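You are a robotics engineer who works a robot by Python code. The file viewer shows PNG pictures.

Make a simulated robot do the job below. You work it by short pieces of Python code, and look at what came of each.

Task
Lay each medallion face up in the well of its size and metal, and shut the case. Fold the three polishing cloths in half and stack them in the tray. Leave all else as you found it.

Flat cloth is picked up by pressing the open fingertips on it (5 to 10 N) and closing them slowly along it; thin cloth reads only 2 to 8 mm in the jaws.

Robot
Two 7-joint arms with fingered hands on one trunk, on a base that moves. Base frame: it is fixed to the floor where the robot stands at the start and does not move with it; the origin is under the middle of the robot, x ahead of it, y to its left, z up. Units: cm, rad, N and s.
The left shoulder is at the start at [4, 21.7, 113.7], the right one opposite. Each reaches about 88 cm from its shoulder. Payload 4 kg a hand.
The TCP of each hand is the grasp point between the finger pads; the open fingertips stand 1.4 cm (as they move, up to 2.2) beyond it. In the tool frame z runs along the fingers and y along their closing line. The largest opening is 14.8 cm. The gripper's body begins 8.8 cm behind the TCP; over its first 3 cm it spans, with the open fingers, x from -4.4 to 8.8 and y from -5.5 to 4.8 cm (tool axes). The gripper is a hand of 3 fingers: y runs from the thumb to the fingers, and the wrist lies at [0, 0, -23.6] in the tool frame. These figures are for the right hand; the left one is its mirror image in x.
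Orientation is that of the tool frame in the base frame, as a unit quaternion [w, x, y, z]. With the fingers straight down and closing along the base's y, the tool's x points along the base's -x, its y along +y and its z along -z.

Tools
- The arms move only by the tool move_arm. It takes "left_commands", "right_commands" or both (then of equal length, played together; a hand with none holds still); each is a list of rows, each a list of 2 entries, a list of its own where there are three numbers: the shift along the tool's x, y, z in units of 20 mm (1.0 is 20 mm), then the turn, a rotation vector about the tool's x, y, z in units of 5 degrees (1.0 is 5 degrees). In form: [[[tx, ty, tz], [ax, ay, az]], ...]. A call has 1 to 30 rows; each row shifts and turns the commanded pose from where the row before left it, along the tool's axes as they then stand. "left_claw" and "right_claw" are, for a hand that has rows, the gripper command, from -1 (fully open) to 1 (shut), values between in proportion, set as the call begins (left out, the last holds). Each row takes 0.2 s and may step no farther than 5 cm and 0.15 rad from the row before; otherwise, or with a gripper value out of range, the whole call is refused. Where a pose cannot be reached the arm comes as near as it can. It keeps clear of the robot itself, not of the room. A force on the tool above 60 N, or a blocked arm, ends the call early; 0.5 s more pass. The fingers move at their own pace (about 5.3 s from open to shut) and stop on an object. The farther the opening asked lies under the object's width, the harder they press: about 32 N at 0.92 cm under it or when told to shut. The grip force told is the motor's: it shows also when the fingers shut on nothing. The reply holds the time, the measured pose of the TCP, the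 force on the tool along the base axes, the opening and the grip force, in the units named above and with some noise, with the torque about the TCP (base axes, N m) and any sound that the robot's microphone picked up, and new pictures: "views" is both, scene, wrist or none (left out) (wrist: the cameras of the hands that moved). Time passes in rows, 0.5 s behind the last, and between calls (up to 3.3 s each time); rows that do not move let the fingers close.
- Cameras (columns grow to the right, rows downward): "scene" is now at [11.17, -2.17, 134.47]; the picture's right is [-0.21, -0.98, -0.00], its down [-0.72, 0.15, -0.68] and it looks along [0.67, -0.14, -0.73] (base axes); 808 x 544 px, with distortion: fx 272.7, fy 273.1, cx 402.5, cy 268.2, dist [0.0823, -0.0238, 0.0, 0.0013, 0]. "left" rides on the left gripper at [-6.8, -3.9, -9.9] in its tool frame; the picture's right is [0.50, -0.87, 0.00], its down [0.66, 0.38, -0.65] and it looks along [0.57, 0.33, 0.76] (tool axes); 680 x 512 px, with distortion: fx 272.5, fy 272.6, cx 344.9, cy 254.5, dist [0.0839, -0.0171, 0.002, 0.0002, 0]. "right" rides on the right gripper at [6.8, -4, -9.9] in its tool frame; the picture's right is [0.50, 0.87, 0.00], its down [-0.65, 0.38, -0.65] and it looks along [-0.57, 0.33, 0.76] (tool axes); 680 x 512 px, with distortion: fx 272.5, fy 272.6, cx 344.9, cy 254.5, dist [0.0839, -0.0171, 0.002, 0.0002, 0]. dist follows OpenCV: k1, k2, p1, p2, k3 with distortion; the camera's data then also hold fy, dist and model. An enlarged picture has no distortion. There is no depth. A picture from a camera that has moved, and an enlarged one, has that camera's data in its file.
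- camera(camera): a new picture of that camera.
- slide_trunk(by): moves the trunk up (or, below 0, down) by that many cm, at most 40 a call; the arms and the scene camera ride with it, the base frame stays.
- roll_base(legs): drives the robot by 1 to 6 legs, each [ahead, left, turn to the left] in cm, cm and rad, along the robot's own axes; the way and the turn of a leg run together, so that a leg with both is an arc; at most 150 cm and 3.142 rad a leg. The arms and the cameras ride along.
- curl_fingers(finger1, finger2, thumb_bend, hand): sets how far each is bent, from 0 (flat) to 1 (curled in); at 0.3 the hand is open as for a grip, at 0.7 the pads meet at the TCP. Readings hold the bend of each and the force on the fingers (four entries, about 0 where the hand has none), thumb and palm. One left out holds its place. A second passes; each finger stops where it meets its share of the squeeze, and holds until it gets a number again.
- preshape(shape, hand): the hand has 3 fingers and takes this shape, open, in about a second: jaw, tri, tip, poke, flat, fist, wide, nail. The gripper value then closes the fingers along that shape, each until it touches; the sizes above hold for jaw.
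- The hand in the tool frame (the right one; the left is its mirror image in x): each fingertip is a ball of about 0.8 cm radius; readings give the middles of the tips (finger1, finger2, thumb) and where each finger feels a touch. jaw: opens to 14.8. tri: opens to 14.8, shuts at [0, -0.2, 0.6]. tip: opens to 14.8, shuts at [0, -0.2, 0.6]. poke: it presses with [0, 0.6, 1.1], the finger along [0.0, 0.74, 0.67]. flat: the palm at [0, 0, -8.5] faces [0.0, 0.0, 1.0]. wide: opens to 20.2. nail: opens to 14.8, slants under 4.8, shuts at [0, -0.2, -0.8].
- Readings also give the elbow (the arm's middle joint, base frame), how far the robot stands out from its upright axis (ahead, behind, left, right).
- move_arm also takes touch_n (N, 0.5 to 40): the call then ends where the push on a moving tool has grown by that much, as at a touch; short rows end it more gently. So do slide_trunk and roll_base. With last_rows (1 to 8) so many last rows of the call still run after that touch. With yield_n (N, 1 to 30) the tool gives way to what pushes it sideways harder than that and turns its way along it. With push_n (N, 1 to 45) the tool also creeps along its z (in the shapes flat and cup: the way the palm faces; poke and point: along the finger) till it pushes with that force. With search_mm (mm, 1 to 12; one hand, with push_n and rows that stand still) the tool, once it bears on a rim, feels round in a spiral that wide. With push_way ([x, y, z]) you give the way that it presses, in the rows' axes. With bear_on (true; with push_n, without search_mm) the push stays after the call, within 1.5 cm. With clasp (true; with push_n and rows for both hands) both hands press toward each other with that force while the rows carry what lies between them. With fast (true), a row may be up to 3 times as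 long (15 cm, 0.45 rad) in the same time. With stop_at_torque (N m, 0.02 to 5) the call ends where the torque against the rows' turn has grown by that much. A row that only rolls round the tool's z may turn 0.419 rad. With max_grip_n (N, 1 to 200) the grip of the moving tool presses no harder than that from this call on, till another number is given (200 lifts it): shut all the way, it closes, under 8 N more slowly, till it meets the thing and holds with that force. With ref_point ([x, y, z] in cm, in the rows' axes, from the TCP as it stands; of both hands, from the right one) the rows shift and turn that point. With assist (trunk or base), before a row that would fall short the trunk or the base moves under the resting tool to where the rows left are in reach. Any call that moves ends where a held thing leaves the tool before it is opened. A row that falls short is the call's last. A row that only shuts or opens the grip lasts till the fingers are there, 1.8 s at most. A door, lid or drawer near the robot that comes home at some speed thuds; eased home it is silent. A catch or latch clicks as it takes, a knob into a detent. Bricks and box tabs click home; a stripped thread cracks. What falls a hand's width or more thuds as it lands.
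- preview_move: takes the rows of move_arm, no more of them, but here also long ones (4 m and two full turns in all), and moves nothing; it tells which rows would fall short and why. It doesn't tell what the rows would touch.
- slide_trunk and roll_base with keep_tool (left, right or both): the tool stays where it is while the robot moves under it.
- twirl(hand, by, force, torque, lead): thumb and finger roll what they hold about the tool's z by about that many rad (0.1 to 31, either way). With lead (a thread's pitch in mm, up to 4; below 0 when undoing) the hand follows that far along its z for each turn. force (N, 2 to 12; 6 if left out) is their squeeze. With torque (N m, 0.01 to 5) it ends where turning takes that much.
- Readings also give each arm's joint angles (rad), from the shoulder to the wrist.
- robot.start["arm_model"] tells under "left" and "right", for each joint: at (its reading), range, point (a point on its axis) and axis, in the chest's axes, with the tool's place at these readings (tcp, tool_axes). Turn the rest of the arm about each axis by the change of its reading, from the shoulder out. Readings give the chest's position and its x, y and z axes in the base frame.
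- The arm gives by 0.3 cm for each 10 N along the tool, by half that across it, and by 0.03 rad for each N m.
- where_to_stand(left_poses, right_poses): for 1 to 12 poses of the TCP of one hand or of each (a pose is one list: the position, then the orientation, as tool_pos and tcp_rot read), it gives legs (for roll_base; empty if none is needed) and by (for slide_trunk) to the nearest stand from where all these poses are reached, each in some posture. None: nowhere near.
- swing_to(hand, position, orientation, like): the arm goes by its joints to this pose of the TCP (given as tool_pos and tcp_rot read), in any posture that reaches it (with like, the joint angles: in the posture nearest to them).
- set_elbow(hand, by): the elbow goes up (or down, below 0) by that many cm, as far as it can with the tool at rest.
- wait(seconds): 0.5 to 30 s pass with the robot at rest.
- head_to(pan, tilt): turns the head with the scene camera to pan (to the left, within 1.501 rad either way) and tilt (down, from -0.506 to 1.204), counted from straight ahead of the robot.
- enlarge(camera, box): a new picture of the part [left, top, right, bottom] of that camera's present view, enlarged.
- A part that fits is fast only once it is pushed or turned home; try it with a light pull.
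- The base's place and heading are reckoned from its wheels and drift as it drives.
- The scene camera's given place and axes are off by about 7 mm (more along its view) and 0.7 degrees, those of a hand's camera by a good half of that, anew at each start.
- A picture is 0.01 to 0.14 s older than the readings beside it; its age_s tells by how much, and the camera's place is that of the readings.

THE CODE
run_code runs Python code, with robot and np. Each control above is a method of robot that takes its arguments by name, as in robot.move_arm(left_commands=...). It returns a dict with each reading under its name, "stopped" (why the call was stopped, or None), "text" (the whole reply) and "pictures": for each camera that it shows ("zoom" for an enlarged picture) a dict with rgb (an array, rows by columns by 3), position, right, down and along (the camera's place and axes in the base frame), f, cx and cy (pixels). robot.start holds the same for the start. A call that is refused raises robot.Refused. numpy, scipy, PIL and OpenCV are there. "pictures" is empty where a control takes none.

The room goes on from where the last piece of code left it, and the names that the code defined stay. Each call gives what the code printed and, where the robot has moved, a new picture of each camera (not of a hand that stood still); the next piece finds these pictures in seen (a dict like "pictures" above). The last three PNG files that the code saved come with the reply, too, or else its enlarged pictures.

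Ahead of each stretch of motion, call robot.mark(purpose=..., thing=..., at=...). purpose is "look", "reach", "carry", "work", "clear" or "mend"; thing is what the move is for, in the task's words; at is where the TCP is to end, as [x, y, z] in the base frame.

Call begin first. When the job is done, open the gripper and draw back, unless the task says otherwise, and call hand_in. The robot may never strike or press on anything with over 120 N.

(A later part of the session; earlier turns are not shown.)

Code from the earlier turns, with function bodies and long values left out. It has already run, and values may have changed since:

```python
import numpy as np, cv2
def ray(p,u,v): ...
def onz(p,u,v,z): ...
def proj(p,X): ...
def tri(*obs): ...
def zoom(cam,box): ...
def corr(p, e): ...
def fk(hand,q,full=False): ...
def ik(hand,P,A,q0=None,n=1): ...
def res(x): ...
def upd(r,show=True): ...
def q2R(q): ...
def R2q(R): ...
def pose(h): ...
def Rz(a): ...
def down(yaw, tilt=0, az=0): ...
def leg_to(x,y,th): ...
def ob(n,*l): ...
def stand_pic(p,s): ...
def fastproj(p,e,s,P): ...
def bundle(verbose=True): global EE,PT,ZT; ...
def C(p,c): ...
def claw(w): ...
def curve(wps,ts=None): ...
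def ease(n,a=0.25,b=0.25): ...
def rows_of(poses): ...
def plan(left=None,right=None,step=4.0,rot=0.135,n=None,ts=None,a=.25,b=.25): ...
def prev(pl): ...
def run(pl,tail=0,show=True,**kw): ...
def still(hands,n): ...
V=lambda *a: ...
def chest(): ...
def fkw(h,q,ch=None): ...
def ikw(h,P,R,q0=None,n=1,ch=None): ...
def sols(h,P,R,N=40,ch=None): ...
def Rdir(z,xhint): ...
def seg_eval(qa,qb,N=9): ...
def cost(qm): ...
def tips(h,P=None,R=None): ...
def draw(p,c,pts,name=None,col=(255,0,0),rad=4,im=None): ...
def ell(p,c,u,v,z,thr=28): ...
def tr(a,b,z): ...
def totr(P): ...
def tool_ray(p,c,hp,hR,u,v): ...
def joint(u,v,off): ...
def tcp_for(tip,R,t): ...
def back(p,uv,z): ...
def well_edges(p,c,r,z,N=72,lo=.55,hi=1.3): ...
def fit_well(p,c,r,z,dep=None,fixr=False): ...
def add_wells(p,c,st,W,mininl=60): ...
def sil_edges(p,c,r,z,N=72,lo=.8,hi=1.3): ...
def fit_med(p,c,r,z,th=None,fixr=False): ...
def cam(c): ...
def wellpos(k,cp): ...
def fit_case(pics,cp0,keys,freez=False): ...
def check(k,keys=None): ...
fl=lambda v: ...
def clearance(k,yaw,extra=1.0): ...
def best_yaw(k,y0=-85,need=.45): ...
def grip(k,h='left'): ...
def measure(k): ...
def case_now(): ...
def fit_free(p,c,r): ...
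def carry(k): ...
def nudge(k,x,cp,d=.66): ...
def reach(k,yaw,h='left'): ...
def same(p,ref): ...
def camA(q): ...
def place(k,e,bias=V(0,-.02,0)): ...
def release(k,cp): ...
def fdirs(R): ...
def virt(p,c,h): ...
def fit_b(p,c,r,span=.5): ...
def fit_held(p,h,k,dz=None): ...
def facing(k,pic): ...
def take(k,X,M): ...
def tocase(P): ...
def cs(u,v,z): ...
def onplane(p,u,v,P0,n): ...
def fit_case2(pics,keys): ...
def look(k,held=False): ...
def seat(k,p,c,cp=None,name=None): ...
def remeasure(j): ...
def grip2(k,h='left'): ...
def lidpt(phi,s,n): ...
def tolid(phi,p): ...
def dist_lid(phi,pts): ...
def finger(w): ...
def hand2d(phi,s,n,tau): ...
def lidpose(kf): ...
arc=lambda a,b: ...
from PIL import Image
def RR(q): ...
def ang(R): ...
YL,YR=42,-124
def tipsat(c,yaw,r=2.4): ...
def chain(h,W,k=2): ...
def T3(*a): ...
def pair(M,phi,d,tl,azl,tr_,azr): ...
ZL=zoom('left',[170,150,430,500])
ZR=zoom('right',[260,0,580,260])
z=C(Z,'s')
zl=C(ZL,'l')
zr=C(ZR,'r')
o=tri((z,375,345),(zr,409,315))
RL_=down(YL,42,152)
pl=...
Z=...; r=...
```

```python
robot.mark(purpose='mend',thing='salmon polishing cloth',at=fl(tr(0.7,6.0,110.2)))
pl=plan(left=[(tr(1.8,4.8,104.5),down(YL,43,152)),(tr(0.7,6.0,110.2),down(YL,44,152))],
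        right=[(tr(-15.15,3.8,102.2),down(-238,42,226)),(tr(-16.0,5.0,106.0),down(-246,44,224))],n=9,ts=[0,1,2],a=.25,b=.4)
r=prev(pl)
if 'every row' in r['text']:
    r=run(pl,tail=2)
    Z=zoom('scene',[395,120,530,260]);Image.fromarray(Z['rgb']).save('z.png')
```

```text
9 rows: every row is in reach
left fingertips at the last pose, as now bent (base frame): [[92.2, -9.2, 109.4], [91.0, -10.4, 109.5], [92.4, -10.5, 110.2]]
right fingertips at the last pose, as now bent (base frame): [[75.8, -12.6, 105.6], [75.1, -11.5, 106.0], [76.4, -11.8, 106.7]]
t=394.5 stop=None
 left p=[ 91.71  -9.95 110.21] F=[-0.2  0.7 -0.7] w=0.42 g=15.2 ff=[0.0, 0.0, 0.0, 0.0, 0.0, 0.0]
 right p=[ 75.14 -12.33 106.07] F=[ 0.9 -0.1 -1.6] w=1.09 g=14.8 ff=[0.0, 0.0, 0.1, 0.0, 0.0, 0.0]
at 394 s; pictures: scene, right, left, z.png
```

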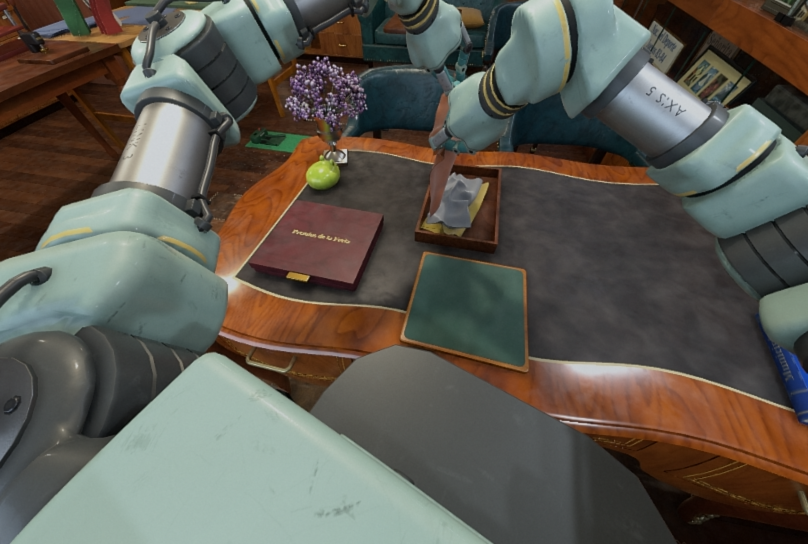

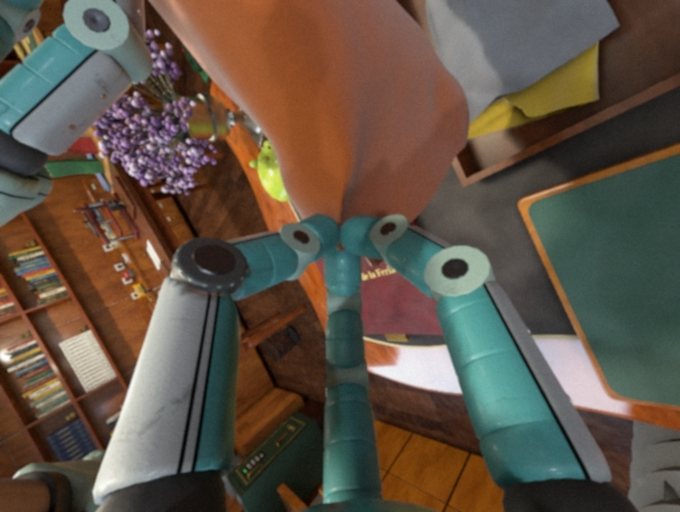

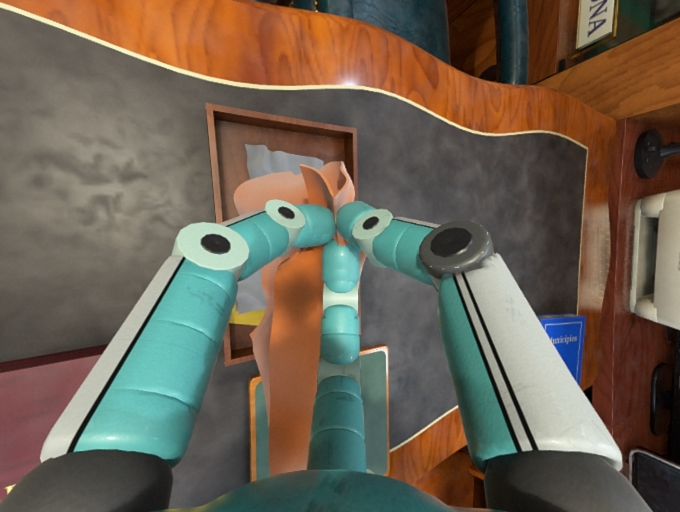

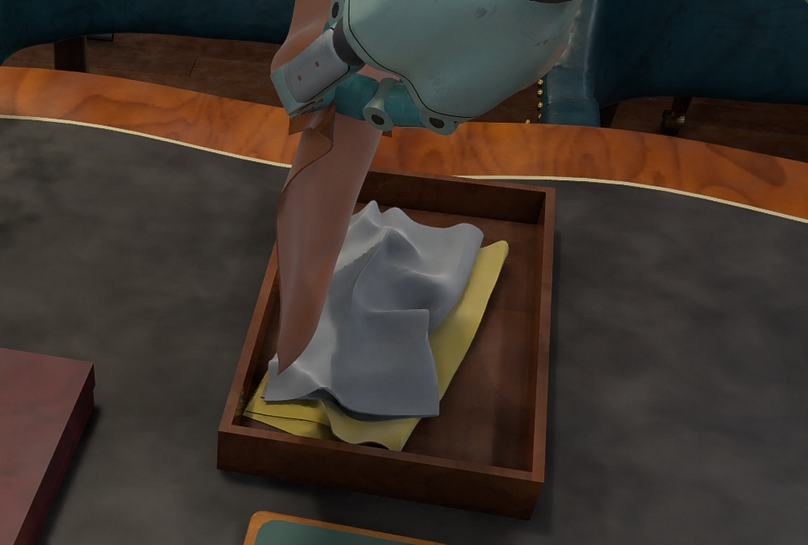

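```python
Z=zoom('scene',[405,140,505,250]);a=cam('left');b=cam('right')
z=C(Z,'s');L_=C(a,'l');R_=C(b,'r')
Image.fromarray(Z['rgb']).save('z.png')
ZL=zoom('left',[150,140,430,420]);Image.fromarray(ZL['rgb']).save('zl.png')
ZR=zoom('right',[220,0,560,260]);Image.fromarray(ZR['rgb']).save('zr.png')
```

```text
at 396 s; pictures: z.png, zl.png, zr.png
```

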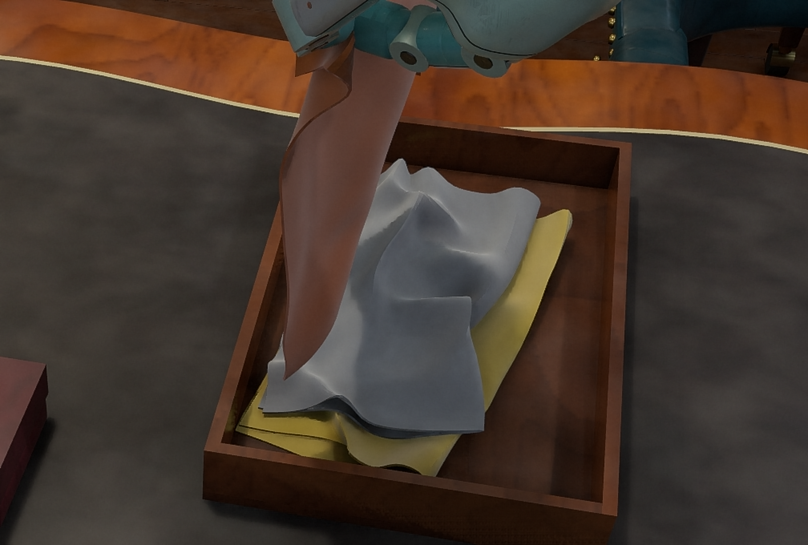

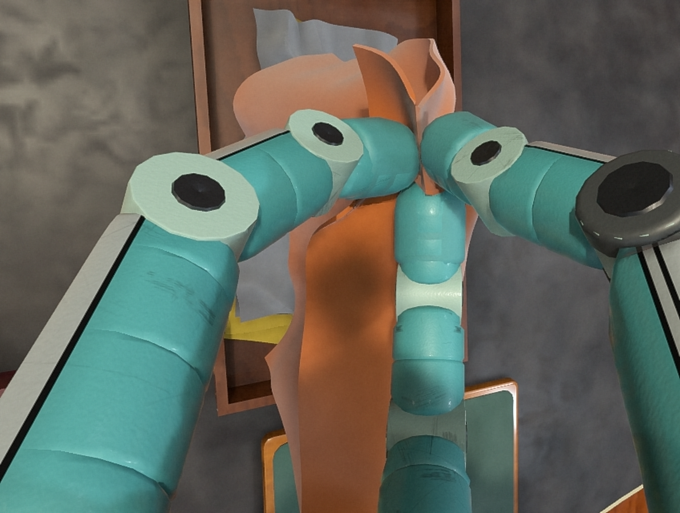

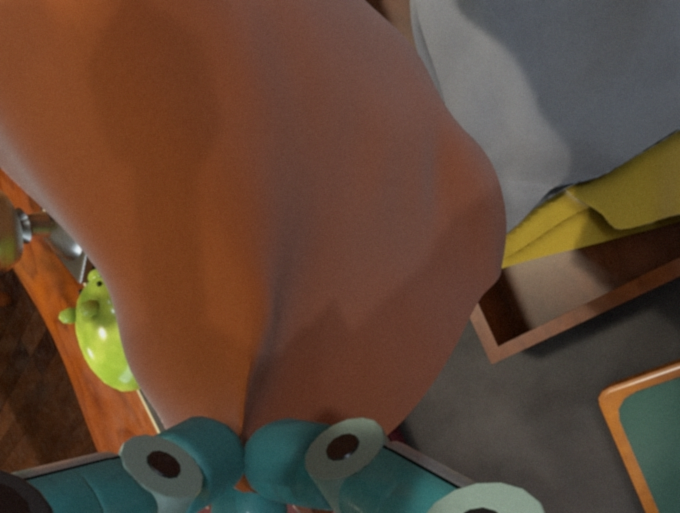

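```python
z=C(Z,'s');zl=C(ZL,'l');zr=C(ZR,'r')
o=tri((z,285,380),(zr,500,276));print(totr(o[0]),o[1],proj(zl,o[0][None]))
o=tri((z,285,380),(zl,265,358),(zr,500,276));print(totr(o[0]),o[1])
from scipy.optimize import minimize_scalar
curveR=np.array([(500,276),(505,230),(500,185),(485,150),(450,115),(425,70),(400,30),(365,0)],float)
cR=np.array([np.interp(np.linspace(0,7,200),np.arange(8),curveR[:,i]) for i in(0,1)]).T
for u,v in((305,363),(325,340),(335,320),(345,290),(355,255),(365,220)):
    best=min(((np.max(tri((z,u,v),(zr,*c))[1]),i) for i,c in enumerate(cR)));print((u,v),totr(tri((z,u,v),(zr,*cR[best[1]]))[0]),round(best[0],2))
for u,v in((233,105),(245,80),(300,55),(290,240)): print((u,v),[totr(onz(zl,u,v,h)) for h in(88,91,94,97)])
```

```text
[-12.54   6.65  85.67] [0.07, 0.07] [[267.44 369.31]]
[-12.17   6.74  85.21] [0.13, 0.27, 0.35]
(305, 363) [-10.96   5.84  85.54] 0.0
(325, 340) [-9.4   5.13 85.89] 0.02
(335, 320) [-11.38   4.58  88.8 ] 0.0
(345, 290) [-13.09   4.16  91.93] 0.0
(355, 255) [-6.82  4.33 89.3 ] 0.0
(365, 220) [-5.35  4.16 90.35] 0.0
(233, 105) [array([ 4.86,  8.05, 88.  ]), array([ 4.52,  8.31, 91.  ]), array([ 4.17,  8.57, 94.  ]), array([ 3.82,  8.83, 97.  ])]
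(245, 80) [array([ 6.37,  7.3 , 88.  ]), array([ 5.88,  7.63, 91.  ]), array([ 5.4 ,  7.95, 94.  ]), array([ 4.91,  8.28, 97.  ])]
(300, 55) [array([ 8.07,  3.97, 88.  ]), array([ 7.43,  4.59, 91.  ]), array([ 6.79,  5.22, 94.  ]), array([ 6.16,  5.85, 97.  ])]
(290, 240) [array([-3.51,  5.13, 88.  ]), array([-3.1 ,  5.66, 91.  ]), array([-2.69,  6.18, 94.  ]), array([-2.28,  6.7 , 97.  ])]
at 396 s; pictures: none, as the robot has not moved
```

```python
robot.mark(purpose='work',thing='salmon polishing cloth',at=fl(tr(5.8,5.0,102.2)))
RRr=down(-246,44,224)
pl=plan(left=[(tr(1.9,6.7,106.7),down(YL,44,152)),(tr(3.4,5.4,104.4),down(YL,44,152)),(tr(5.8,5.0,102.2),down(YL,45,152))],
        right=[(tr(-14.8,5.8,102.5),RRr),(tr(-13.2,2.8,100.5),RRr),(tr(-10.95,2.0,100.4),RRr)],n=14,ts=[0,4,8,12],a=.2,b=.2)
r=prev(pl)
if 'every row' in r['text']:
    r=run(pl,tail=1)
    Z=zoom('scene',[405,150,505,250]);Image.fromarray(Z['rgb']).save('z.png')
```

```text
14 rows: every row is in reach
left fingertips at the last pose, as now bent (base frame): [[97.4, -9.7, 101.5], [96.1, -10.8, 101.5], [97.6, -11.0, 102.3]]
right fingertips at the last pose, as now bent (base frame): [[81.0, -15.1, 99.9], [80.4, -14.1, 100.3], [81.7, -14.3, 101.1]]
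t=398.9 stop=None
 left p=[ 96.88 -10.36 102.23] F=[0.  0.7 0.7] w=0.42 g=15.1 ff=[0.1, 0.0, 0.1, 0.0, 0.0, 0.0]
 right p=[ 80.41 -14.91 100.41] F=[ 0.7 -0.4 -1.2] w=1.09 g=14.8 ff=[0.1, 0.0, 0.0, 0.0, 0.1, 0.0]
at 399 s; pictures: scene, right, left, z.png
```

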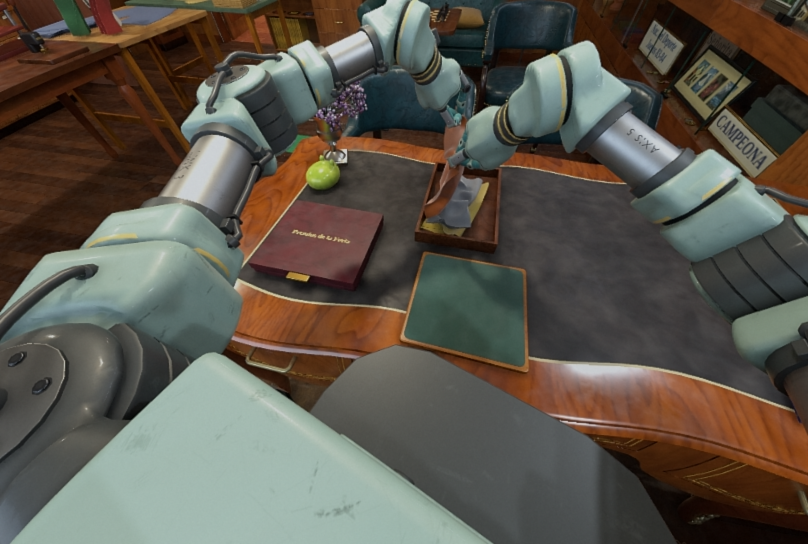

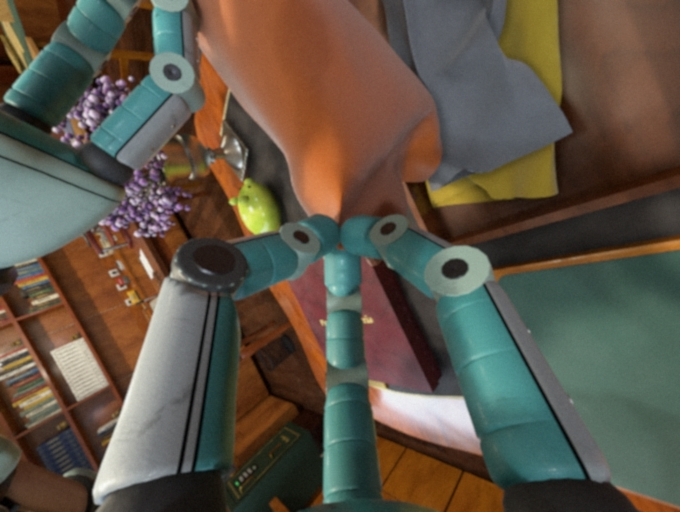

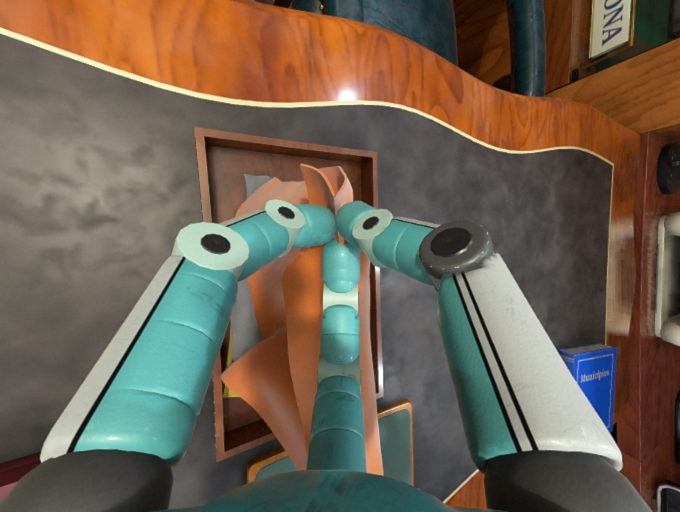

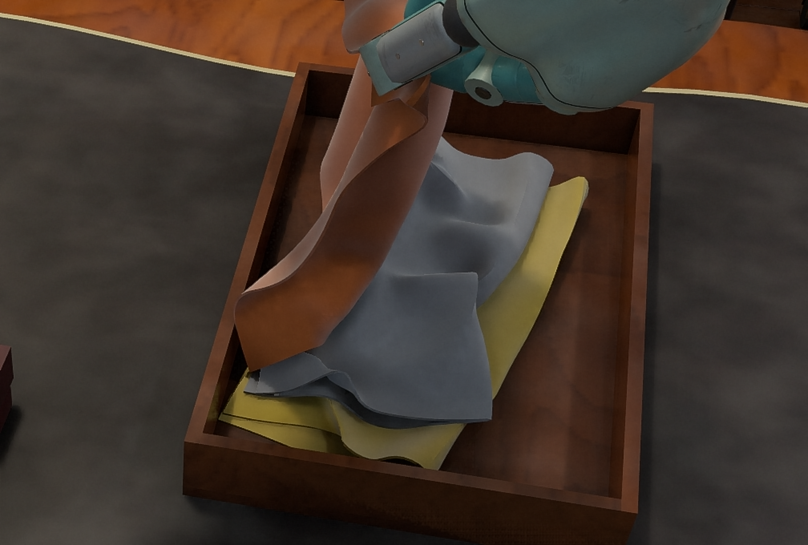

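```python
robot.mark(purpose='mend',thing='salmon polishing cloth',at=fl(tr(6.0,-16.2,104.0)))
Lw=[(tr(5.9,3.5,106.6),down(YL,46,152)),(tr(5.95,-8,107.3),down(YL,50,153)),(tr(6.0,-15.6,106.4),down(YL,54,155)),(tr(6.0,-16.2,104.0),down(YL,54,155))]
Rw=[(tr(-11.0,2.0,106.0),RRr),(tr(-11.15,-7.5,107.0),down(-246,42,224)),(tr(-11.1,-14.0,106.1),down(-246,40,224)),(tr(-11.1,-14.6,103.7),down(-246,40,224))]
pl=plan(left=Lw,right=Rw,n=24,ts=[0,6,15,23,29],a=.15,b=.25)
r=prev(pl)
ok='every row' in r['text']
Lw2=Lw+[(tr(6.1,-15,102),down(YL,54,155)),(tr(7,-5,99),down(YL,50,155)),(tr(8.3,9.5,93),down(YL,44,155)),(tr(8.3,6,90.5),down(YL,44,160)),(tr(7.8,-3,86.5),down(YL,46,165))]
Rw2=Rw+[(tr(-11,-13.4,101.8),down(-246,40,224)),(tr(-10.1,-3.4,99),down(-246,42,224)),(tr(-8.8,11.1,93),down(-246,46,224)),(tr(-8.8,7.6,90.5),down(-246,48,228)),(tr(-9.3,-1.4,86.5),down(-246,52,240))]
r=prev({'left_commands':chain('left',Lw2,3),'right_commands':chain('right',Rw2,3)})
if ok and 'every row' in r['text']:
    r=run(pl,tail=2)
    Z=zoom('scene',[415,110,575,270]);Image.fromarray(Z['rgb']).save('z.png')
```

```text
24 rows: every row is in reach
left fingertips at the last pose, as now bent (base frame): [[99.5, -30.8, 103.3], [98.4, -32.0, 103.1], [99.6, -32.1, 104.1]]
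right fingertips at the last pose, as now bent (base frame): [[82.3, -31.6, 103.2], [81.7, -30.6, 103.6], [83.1, -30.8, 104.2]]
27 rows: every row is in reach
left fingertips at the last pose, as now bent (base frame): [[100.1, -17.3, 85.9], [99.0, -18.5, 85.6], [100.3, -18.7, 86.5]]
right fingertips at the last pose, as now bent (base frame): [[82.9, -18.1, 85.9], [82.2, -17.2, 86.6], [83.6, -17.5, 87.2]]
t=404.2 stop=None
 left p=[ 98.92 -31.67 104.01] F=[-3.3  1.4  1. ] w=0.42 g=15.2 ff=[0.0, 0.1, 0.0, 0.0, 0.1, 0.0]
 right p=[ 81.87 -31.56 103.75] F=[ 5.  -0.7 -1.8] w=1.06 g=14.9 ff=[0.0, 0.0, 0.0, 0.0, 0.1, 0.1]
at 404 s; pictures: scene, right, left, z.png
```

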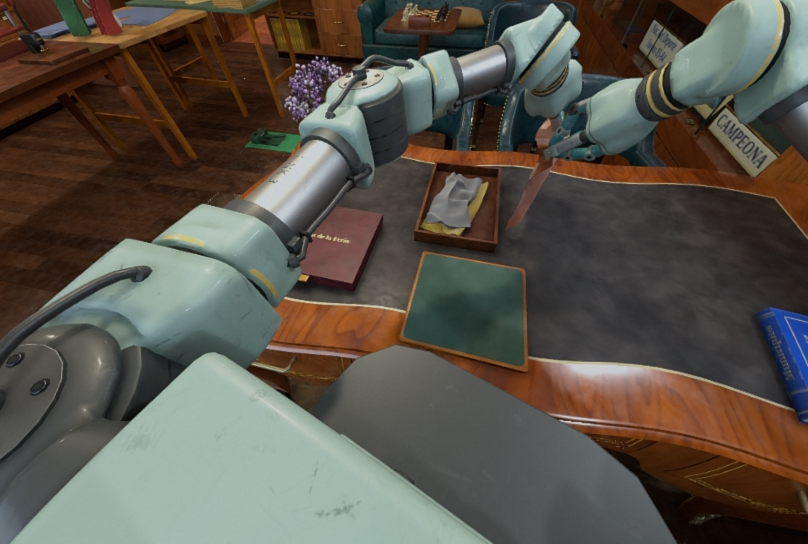

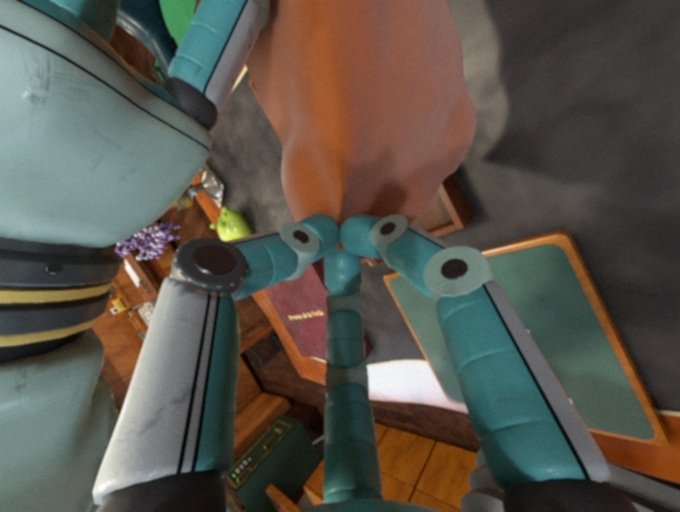

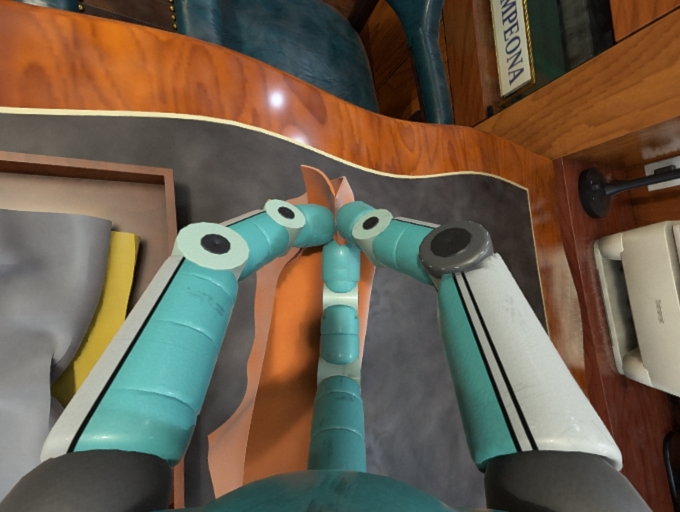

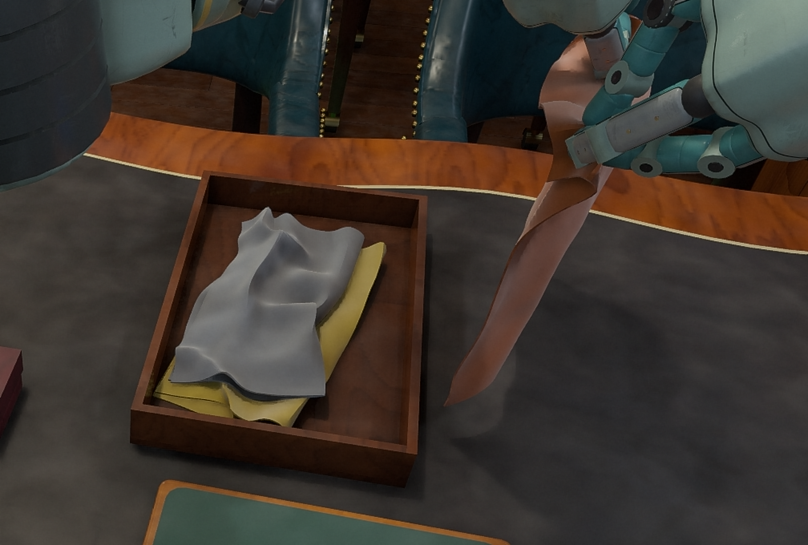

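```python
Z=zoom('scene',[470,140,570,250]);a=cam('left');b=cam('right')
z=C(Z,'s');L_=C(a,'l');R_=C(b,'r')
Image.fromarray(Z['rgb']).save('z.png')
ZL=zoom('left',[160,150,420,500]);Image.fromarray(ZL['rgb']).save('zl.png')
o=tri((L_,208,436),(R_,461,168));print(totr(o[0]),o[1],proj(z,o[0][None]))
for u,v in((476,120),(468,80),(455,20)): print([totr(onz(R_,u,v,h)) for h in(83,84.5)])
```

```text
[-10.24 -12.01  81.97] [0.18, 0.18] [[333.43 456.66]]
[array([ -7.17, -15.17,  83.  ]), array([ -7.3 , -15.64,  84.5 ])]
[array([ -3.91, -15.85,  83.  ]), array([ -4.21, -16.28,  84.5 ])]
[array([  0.58, -16.67,  83.  ]), array([  0.05, -17.06,  84.5 ])]
at 404 s; pictures: z.png, zl.png
```

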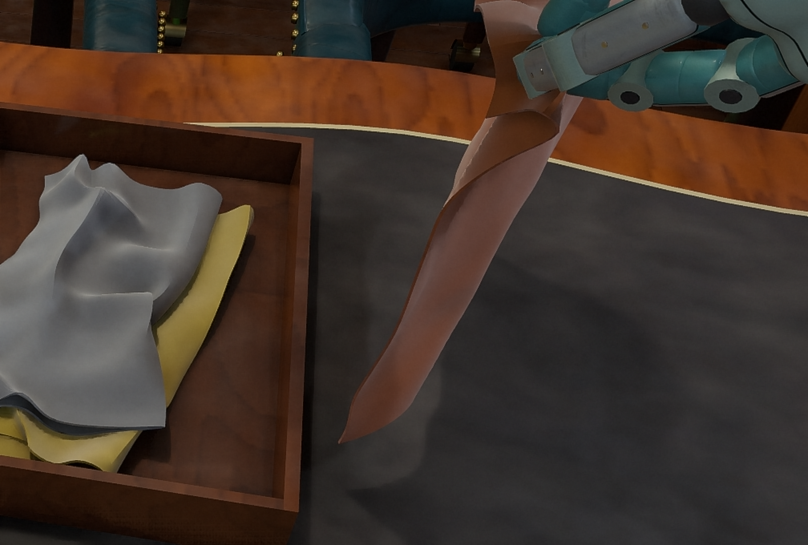

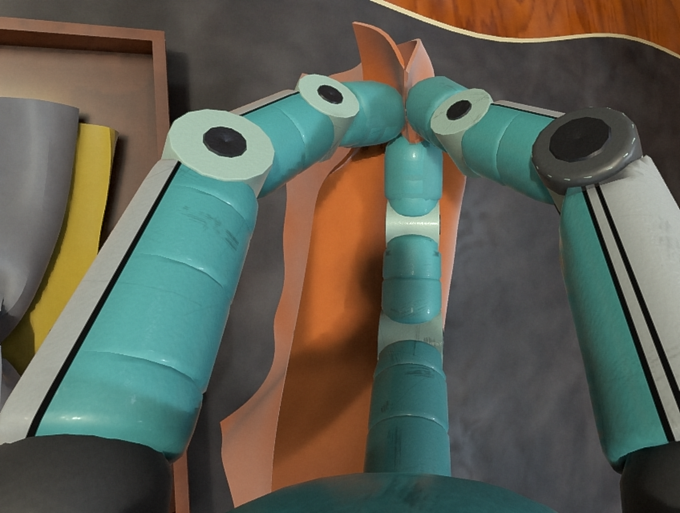

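```python
robot.mark(purpose='work',thing='salmon polishing cloth',at=fl(tr(6.2,5.0,93.9)))
Lw=[(tr(5.95,-14.4,101.8),down(YL,53,155)),(tr(5.95,-8.6,100.2),down(YL,50,155)),(tr(6.05,-1.6,97.2),down(YL,46,154)),(tr(6.2,5.0,93.9),down(YL,44,154))]
Rw=[(tr(-11.1,-13,102.2),down(-246,40,224)),(tr(-11.1,-7,100.6),down(-246,41,224)),(tr(-11.0,0,97.5),down(-246,42,224)),(tr(-10.9,6.6,94.2),down(-246,43,224))]
pl=plan(left=Lw,right=Rw,n=26,ts=[0,3,9,16.5,24],a=.12,b=.2)
r=prev(pl)
if 'every row' in r['text']:
    r=run(pl)
    Z=zoom('scene',[405,140,525,260]);Image.fromarray(Z['rgb']).save('z.png')
```

```text
26 rows: every row is in reach
left fingertips at the last pose, as now bent (base frame): [[97.7, -9.5, 93.1], [96.5, -10.6, 93.1], [97.9, -10.8, 93.8]]
right fingertips at the last pose, as now bent (base frame): [[80.4, -10.4, 93.6], [79.7, -9.3, 94.0], [81.2, -9.5, 94.8]]
t=409.9 stop=None
 left p=[ 97.16 -10.27  93.87] F=[-2.9  0.5  0.2] w=0.42 g=15.3 ff=[0.1, 0.1, 0.1, 0.2, 0.0, 0.1]
 right p=[ 79.87 -10.27  94.04] F=[ 3.4 -1.  -1.5] w=1.06 g=14.9 ff=[0.0, 0.0, 0.0, 0.1, 0.0, 0.0]
at 410 s; pictures: scene, right, left, z.png
```

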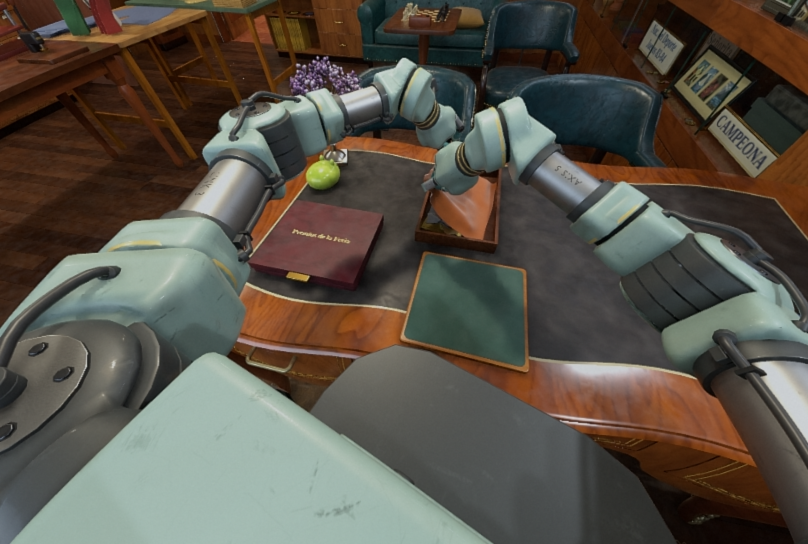

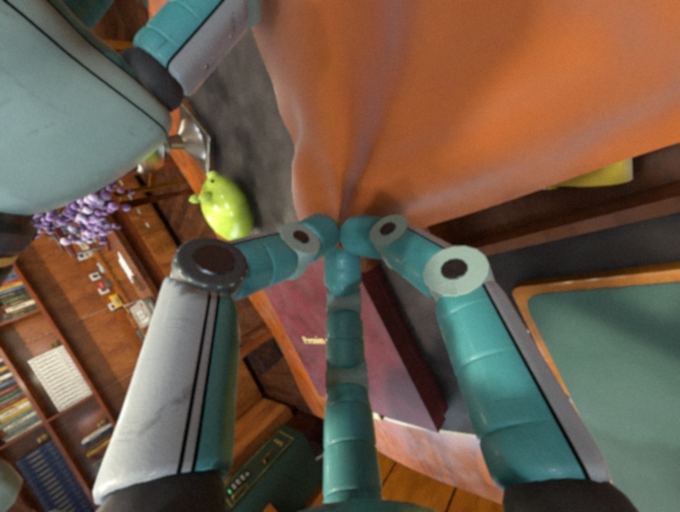

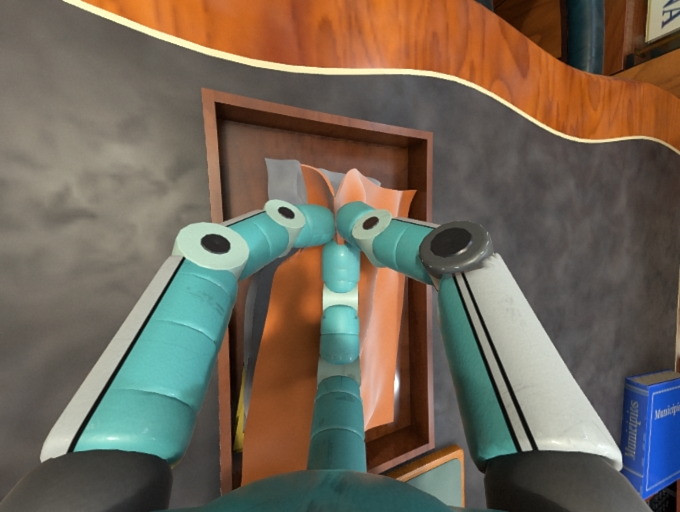

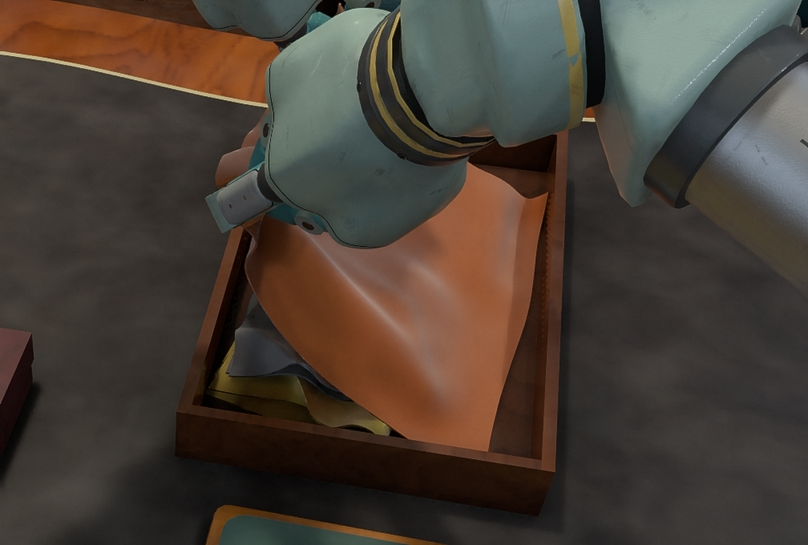

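```python
z=C(Z,'s');L_=C(seen['left'],'l');R_=C(seen['right'],'r')
o=tri((z,547,192),(L_,417,190));print('far',totr(o[0]),o[1])
print('near',totr(onz(L_,393,423,80.55)))
for u,v in((535,280),(515,350),(500,400),(489,450)): print(totr(onz(z,u,v,80.6)))
print(totr(onz(R_,680,143,80.8)),totr(onz(R_,633,157,81.3)))
ZL=zoom('left',[230,140,450,480]);Image.fromarray(ZL['rgb']).save('zl.png')
```

```text
far [10.7  -9.19 82.15] [0.07, 0.07]
near [-14.34  -7.13  80.55]
[ 3.36 -9.02 80.6 ]
[-3.55 -8.13 80.6 ]
[-8.09 -7.5  80.6 ]
[-12.27  -7.14  80.6 ]
[-13.67  -2.99  80.8 ] [-13.46  -1.54  81.3 ]
at 410 s; pictures: zl.png
```

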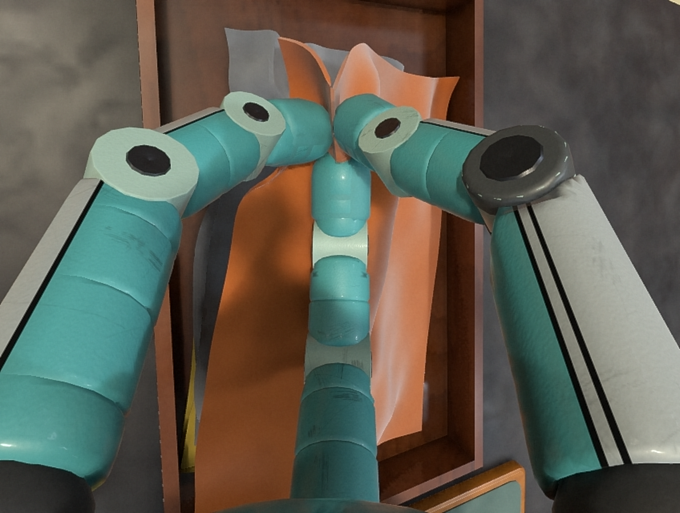

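```python
robot.mark(purpose='work',thing='salmon polishing cloth',at=fl(tr(8.3,9.7,92.9)))
pl=plan(left=[(tr(8.3,9.7,92.9),down(YL,45,155))],right=[(tr(-8.75,11.2,93.2),down(-246,46,225))],n=7)
r=prev(pl)
if 'every row' in r['text']:
    r=run(pl)
    Z=zoom('scene',[405,140,525,260]);Image.fromarray(Z['rgb']).save('z.png')
```

```text
7 rows: every row is in reach
left fingertips at the last pose, as now bent (base frame): [[99.4, -4.7, 92.1], [98.2, -5.8, 92.1], [99.6, -6.0, 92.9]]
right fingertips at the last pose, as now bent (base frame): [[82.3, -5.5, 92.8], [81.6, -4.5, 93.2], [83.0, -4.8, 94.0]]
t=412.1 stop=None
 left p=[98.88 -5.41 92.87] F=[-0.8  1.4 -0.2] w=0.42 g=14.9 ff=[0.0, 0.0, 0.0, 0.0, 0.1, 0.1]
 right p=[81.75 -5.41 93.17] F=[ 2.1 -1.1 -1.4] w=1.06 g=15.9 ff=[0.1, 0.0, 0.1, 0.0, 0.1, 0.0]
at 412 s; pictures: scene, right, left, z.png
```

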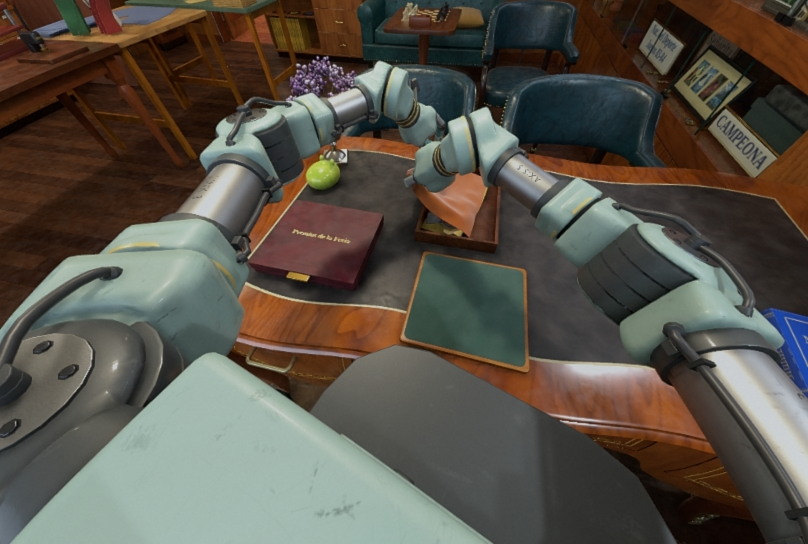

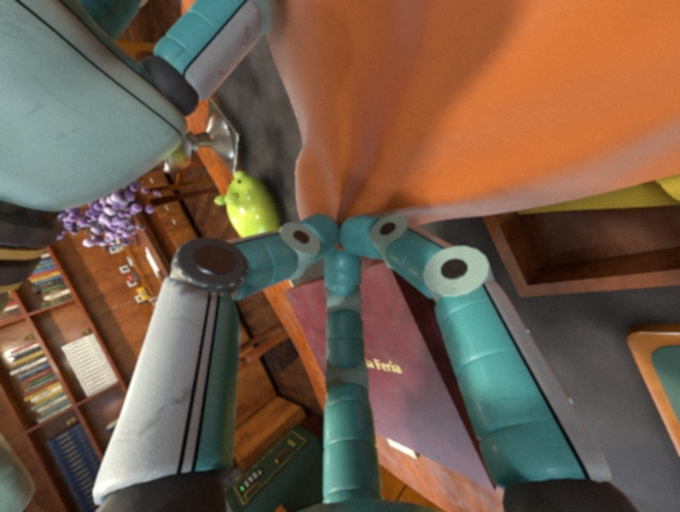

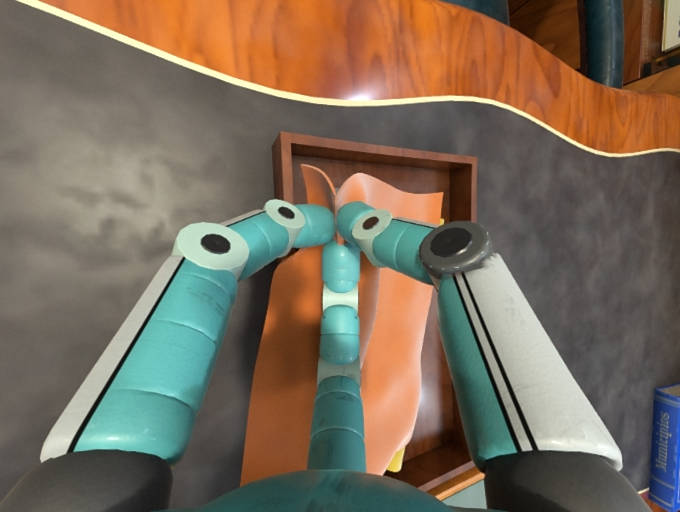

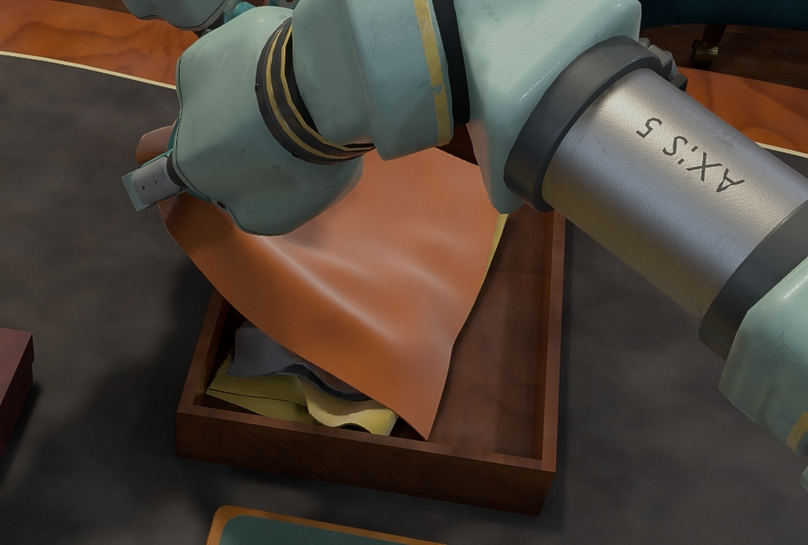

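```python
z=C(Z,'s');L_=C(seen['left'],'l');R_=C(seen['right'],'r')
print('near',totr(onz(z,427,440,80.7)),'far',totr(onz(L_,443,192,81.6)))
for u,v in((452,350),(480,285),(497,225)): print(totr(onz(z,u,v,81.6)))
Lw=[(tr(8.3,8.2,90.6),down(YL,45,157)),(tr(8.2,5.0,88.9),down(YL,44,161)),(tr(8.05,2.0,87.7),down(YL,43,166)),(tr(7.9,-0.3,86.7),down(YL,42,170))]
Rw=[(tr(-8.7,9.7,90.8),down(-246,47,228)),(tr(-8.8,6.6,89.0),down(-246,49,233)),(tr(-8.95,3.6,87.7),down(-246,51,238)),(tr(-9.1,1.3,86.6),down(-246,53,243))]
pl=plan(left=Lw,right=Rw,n=15,ts=[0,3,6.6,9.8,12.4],a=.15,b=.2)
r=prev(pl)
if 'every row' in r['text']:
    robot.mark(purpose='work',thing='salmon polishing cloth',at=fl(Lw[-1][0]))
    r=run(pl)
    Z=zoom('scene',[405,140,525,260]);Image.fromarray(Z['rgb']).save('z.png')
```

```text
near [-12.36  -3.69  80.7 ] far [12.77 -7.44 81.6 ]
[-5.57 -4.36 81.6 ]
[ 0.79 -5.56 81.6 ]
[ 7.11 -6.22 81.6 ]
15 rows: every row is in reach
left fingertips at the last pose, as now bent (base frame): [[100.0, -14.5, 86.1], [98.9, -15.7, 85.8], [100.3, -15.9, 86.6]]
right fingertips at the last pose, as now bent (base frame): [[82.9, -15.3, 86.1], [82.2, -14.5, 86.8], [83.6, -14.8, 87.3]]
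t=415.8 stop=None
 left p=[ 99.5  -15.46  86.64] F=[-2.6  1.5 -1. ] w=0.42 g=14.8 ff=[0.0, 0.0, 0.0, 0.0, 0.0, 0.0]
 right p=[ 82.48 -15.28  86.66] F=[ 2.6 -1.1 -1.9] w=1.06 g=14.9 ff=[0.0, 0.0, 0.1, 0.1, 0.0, 0.0]
at 416 s; pictures: scene, right, left, z.png
```

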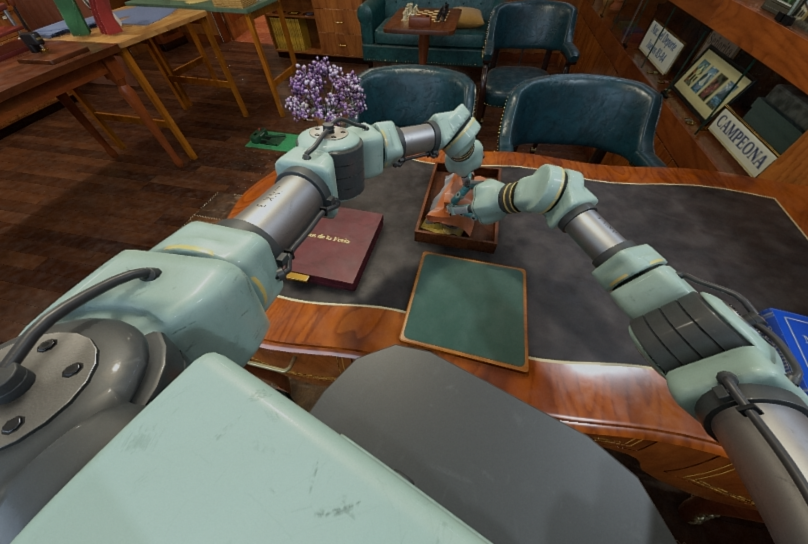

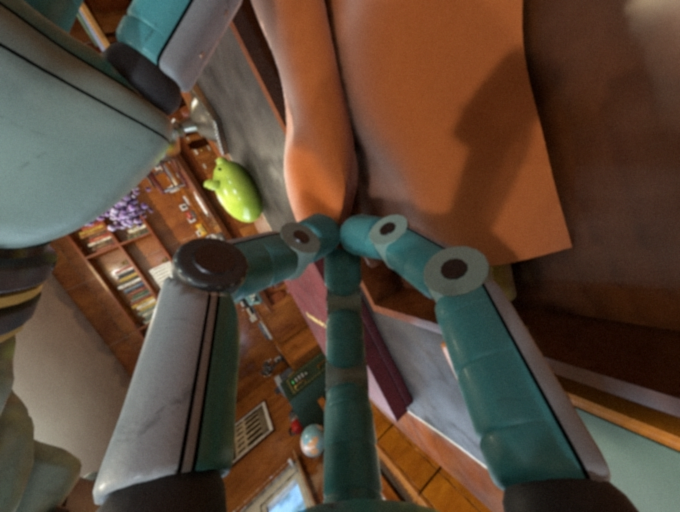

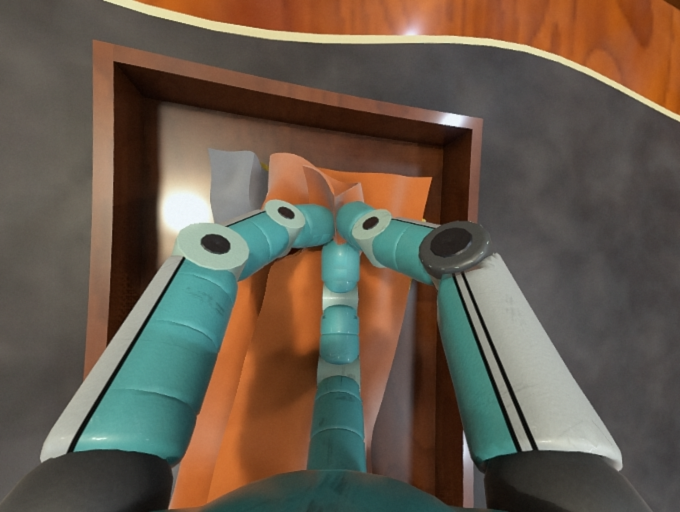

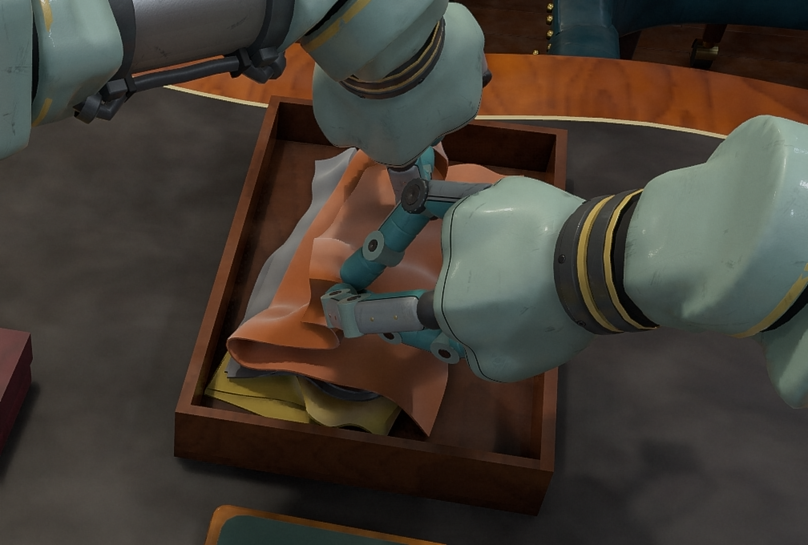

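```python
Z=zoom('scene',[420,160,490,240]);Image.fromarray(Z['rgb']).save('z.png')
ZL=zoom('left',[190,130,450,325]);Image.fromarray(ZL['rgb']).save('zl.png')
z=C(Z,'s');L_=C(cam('left'),'l');R_=C(cam('right'),'r')
for u,v,h in((431,177,81.6),(270,156,83.2),(243,365,83),(195,440,83),(210,149,80.9),(398,350,81.6)): print((u,v),totr(onz(L_,u,v,h)))
print(totr(onz(R_,571,247,80.7)))
```

```text
(431, 177) [12.73 -7.83 81.6 ]
(270, 156) [12.25  2.73 83.2 ]
(243, 365) [ 1.26  3.62 83.  ]
(195, 440) [-2.14  5.59 83.  ]
(210, 149) [12.92  6.02 80.9 ]
(398, 350) [ 1.03 -5.89 81.6 ]
[-12.07  -3.89  80.7 ]
at 416 s; pictures: z.png, zl.png
```

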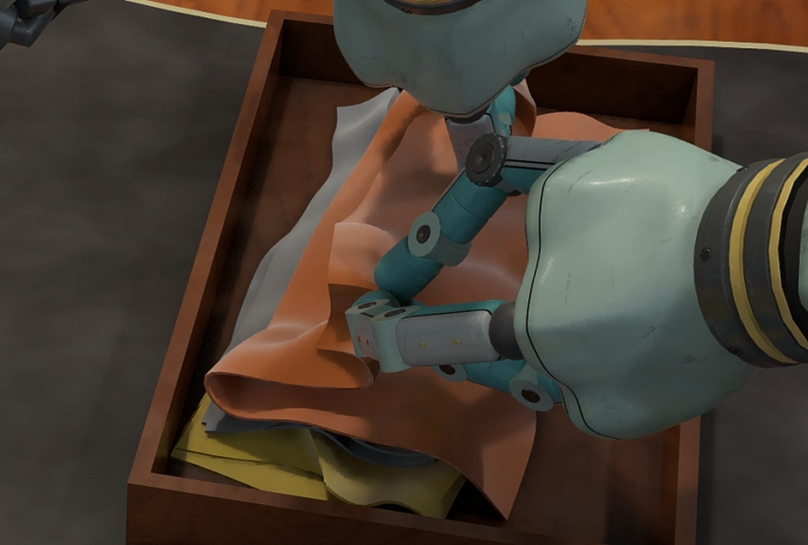

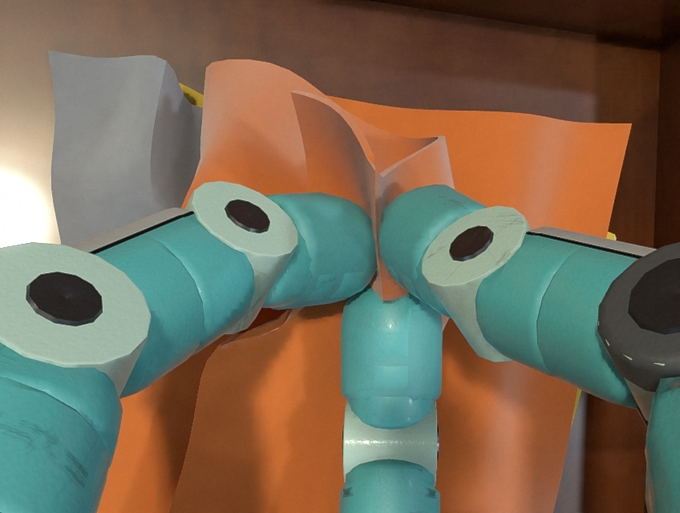

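```python
RLf=down(YL-12,42,172);RRf=down(-240,55,246)
Lw=[(tr(7.9,-3.2,86.7),RLf)];Rw=[(tr(-8.95,-0.6,86.5),RRf)]
pl=plan(left=Lw,right=Rw,n=5)
Lw2=[(tr(7.9,-3.6,86.6),RLf),(tr(7.7,-6.2,86.6),RLf),(tr(6.5,-7.5,90.5),RLf)]
Rw2=[(tr(-9.1,-1.1,86.7),RRf),(tr(-10.0,-4.6,87.2),RRf),(tr(-11.5,-8,91),RRf)]
r=prev({'left_commands':chain('left',Lw+Lw2,3),'right_commands':chain('right',Rw+Rw2,3)})
if 'every row' in r['text']:
    robot.mark(purpose='work',thing='salmon polishing cloth',at=fl(Lw[-1][0]))
    r=run(pl)
    Z=zoom('scene',[420,160,490,240]);Image.fromarray(Z['rgb']).save('z.png')
    ZL=zoom('left',[190,130,450,325]);Image.fromarray(ZL['rgb']).save('zl.png')
```

```text
12 rows: every row is in reach
left fingertips at the last pose, as now bent (base frame): [[99.2, -21.8, 90.1], [97.9, -22.8, 89.6], [99.3, -23.3, 90.4]]
right fingertips at the last pose, as now bent (base frame): [[81.2, -24.8, 90.5], [80.4, -24.1, 91.1], [81.9, -24.3, 91.7]]
t=417.2 stop=None
 left p=[ 99.64 -18.33  86.7 ] F=[-3.2  2.1 -0.9] w=0.42 g=14.6 ff=[0.0, 0.0, 0.1, 0.0, 0.1, 0.0]
 right p=[ 82.62 -17.29  86.42] F=[ 3.6 -1.1 -2.4] w=1.06 g=15.5 ff=[0.0, 0.0, 0.0, 0.0, 0.0, 0.0]
at 417 s; pictures: scene, right, left, z.png, zl.png
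```

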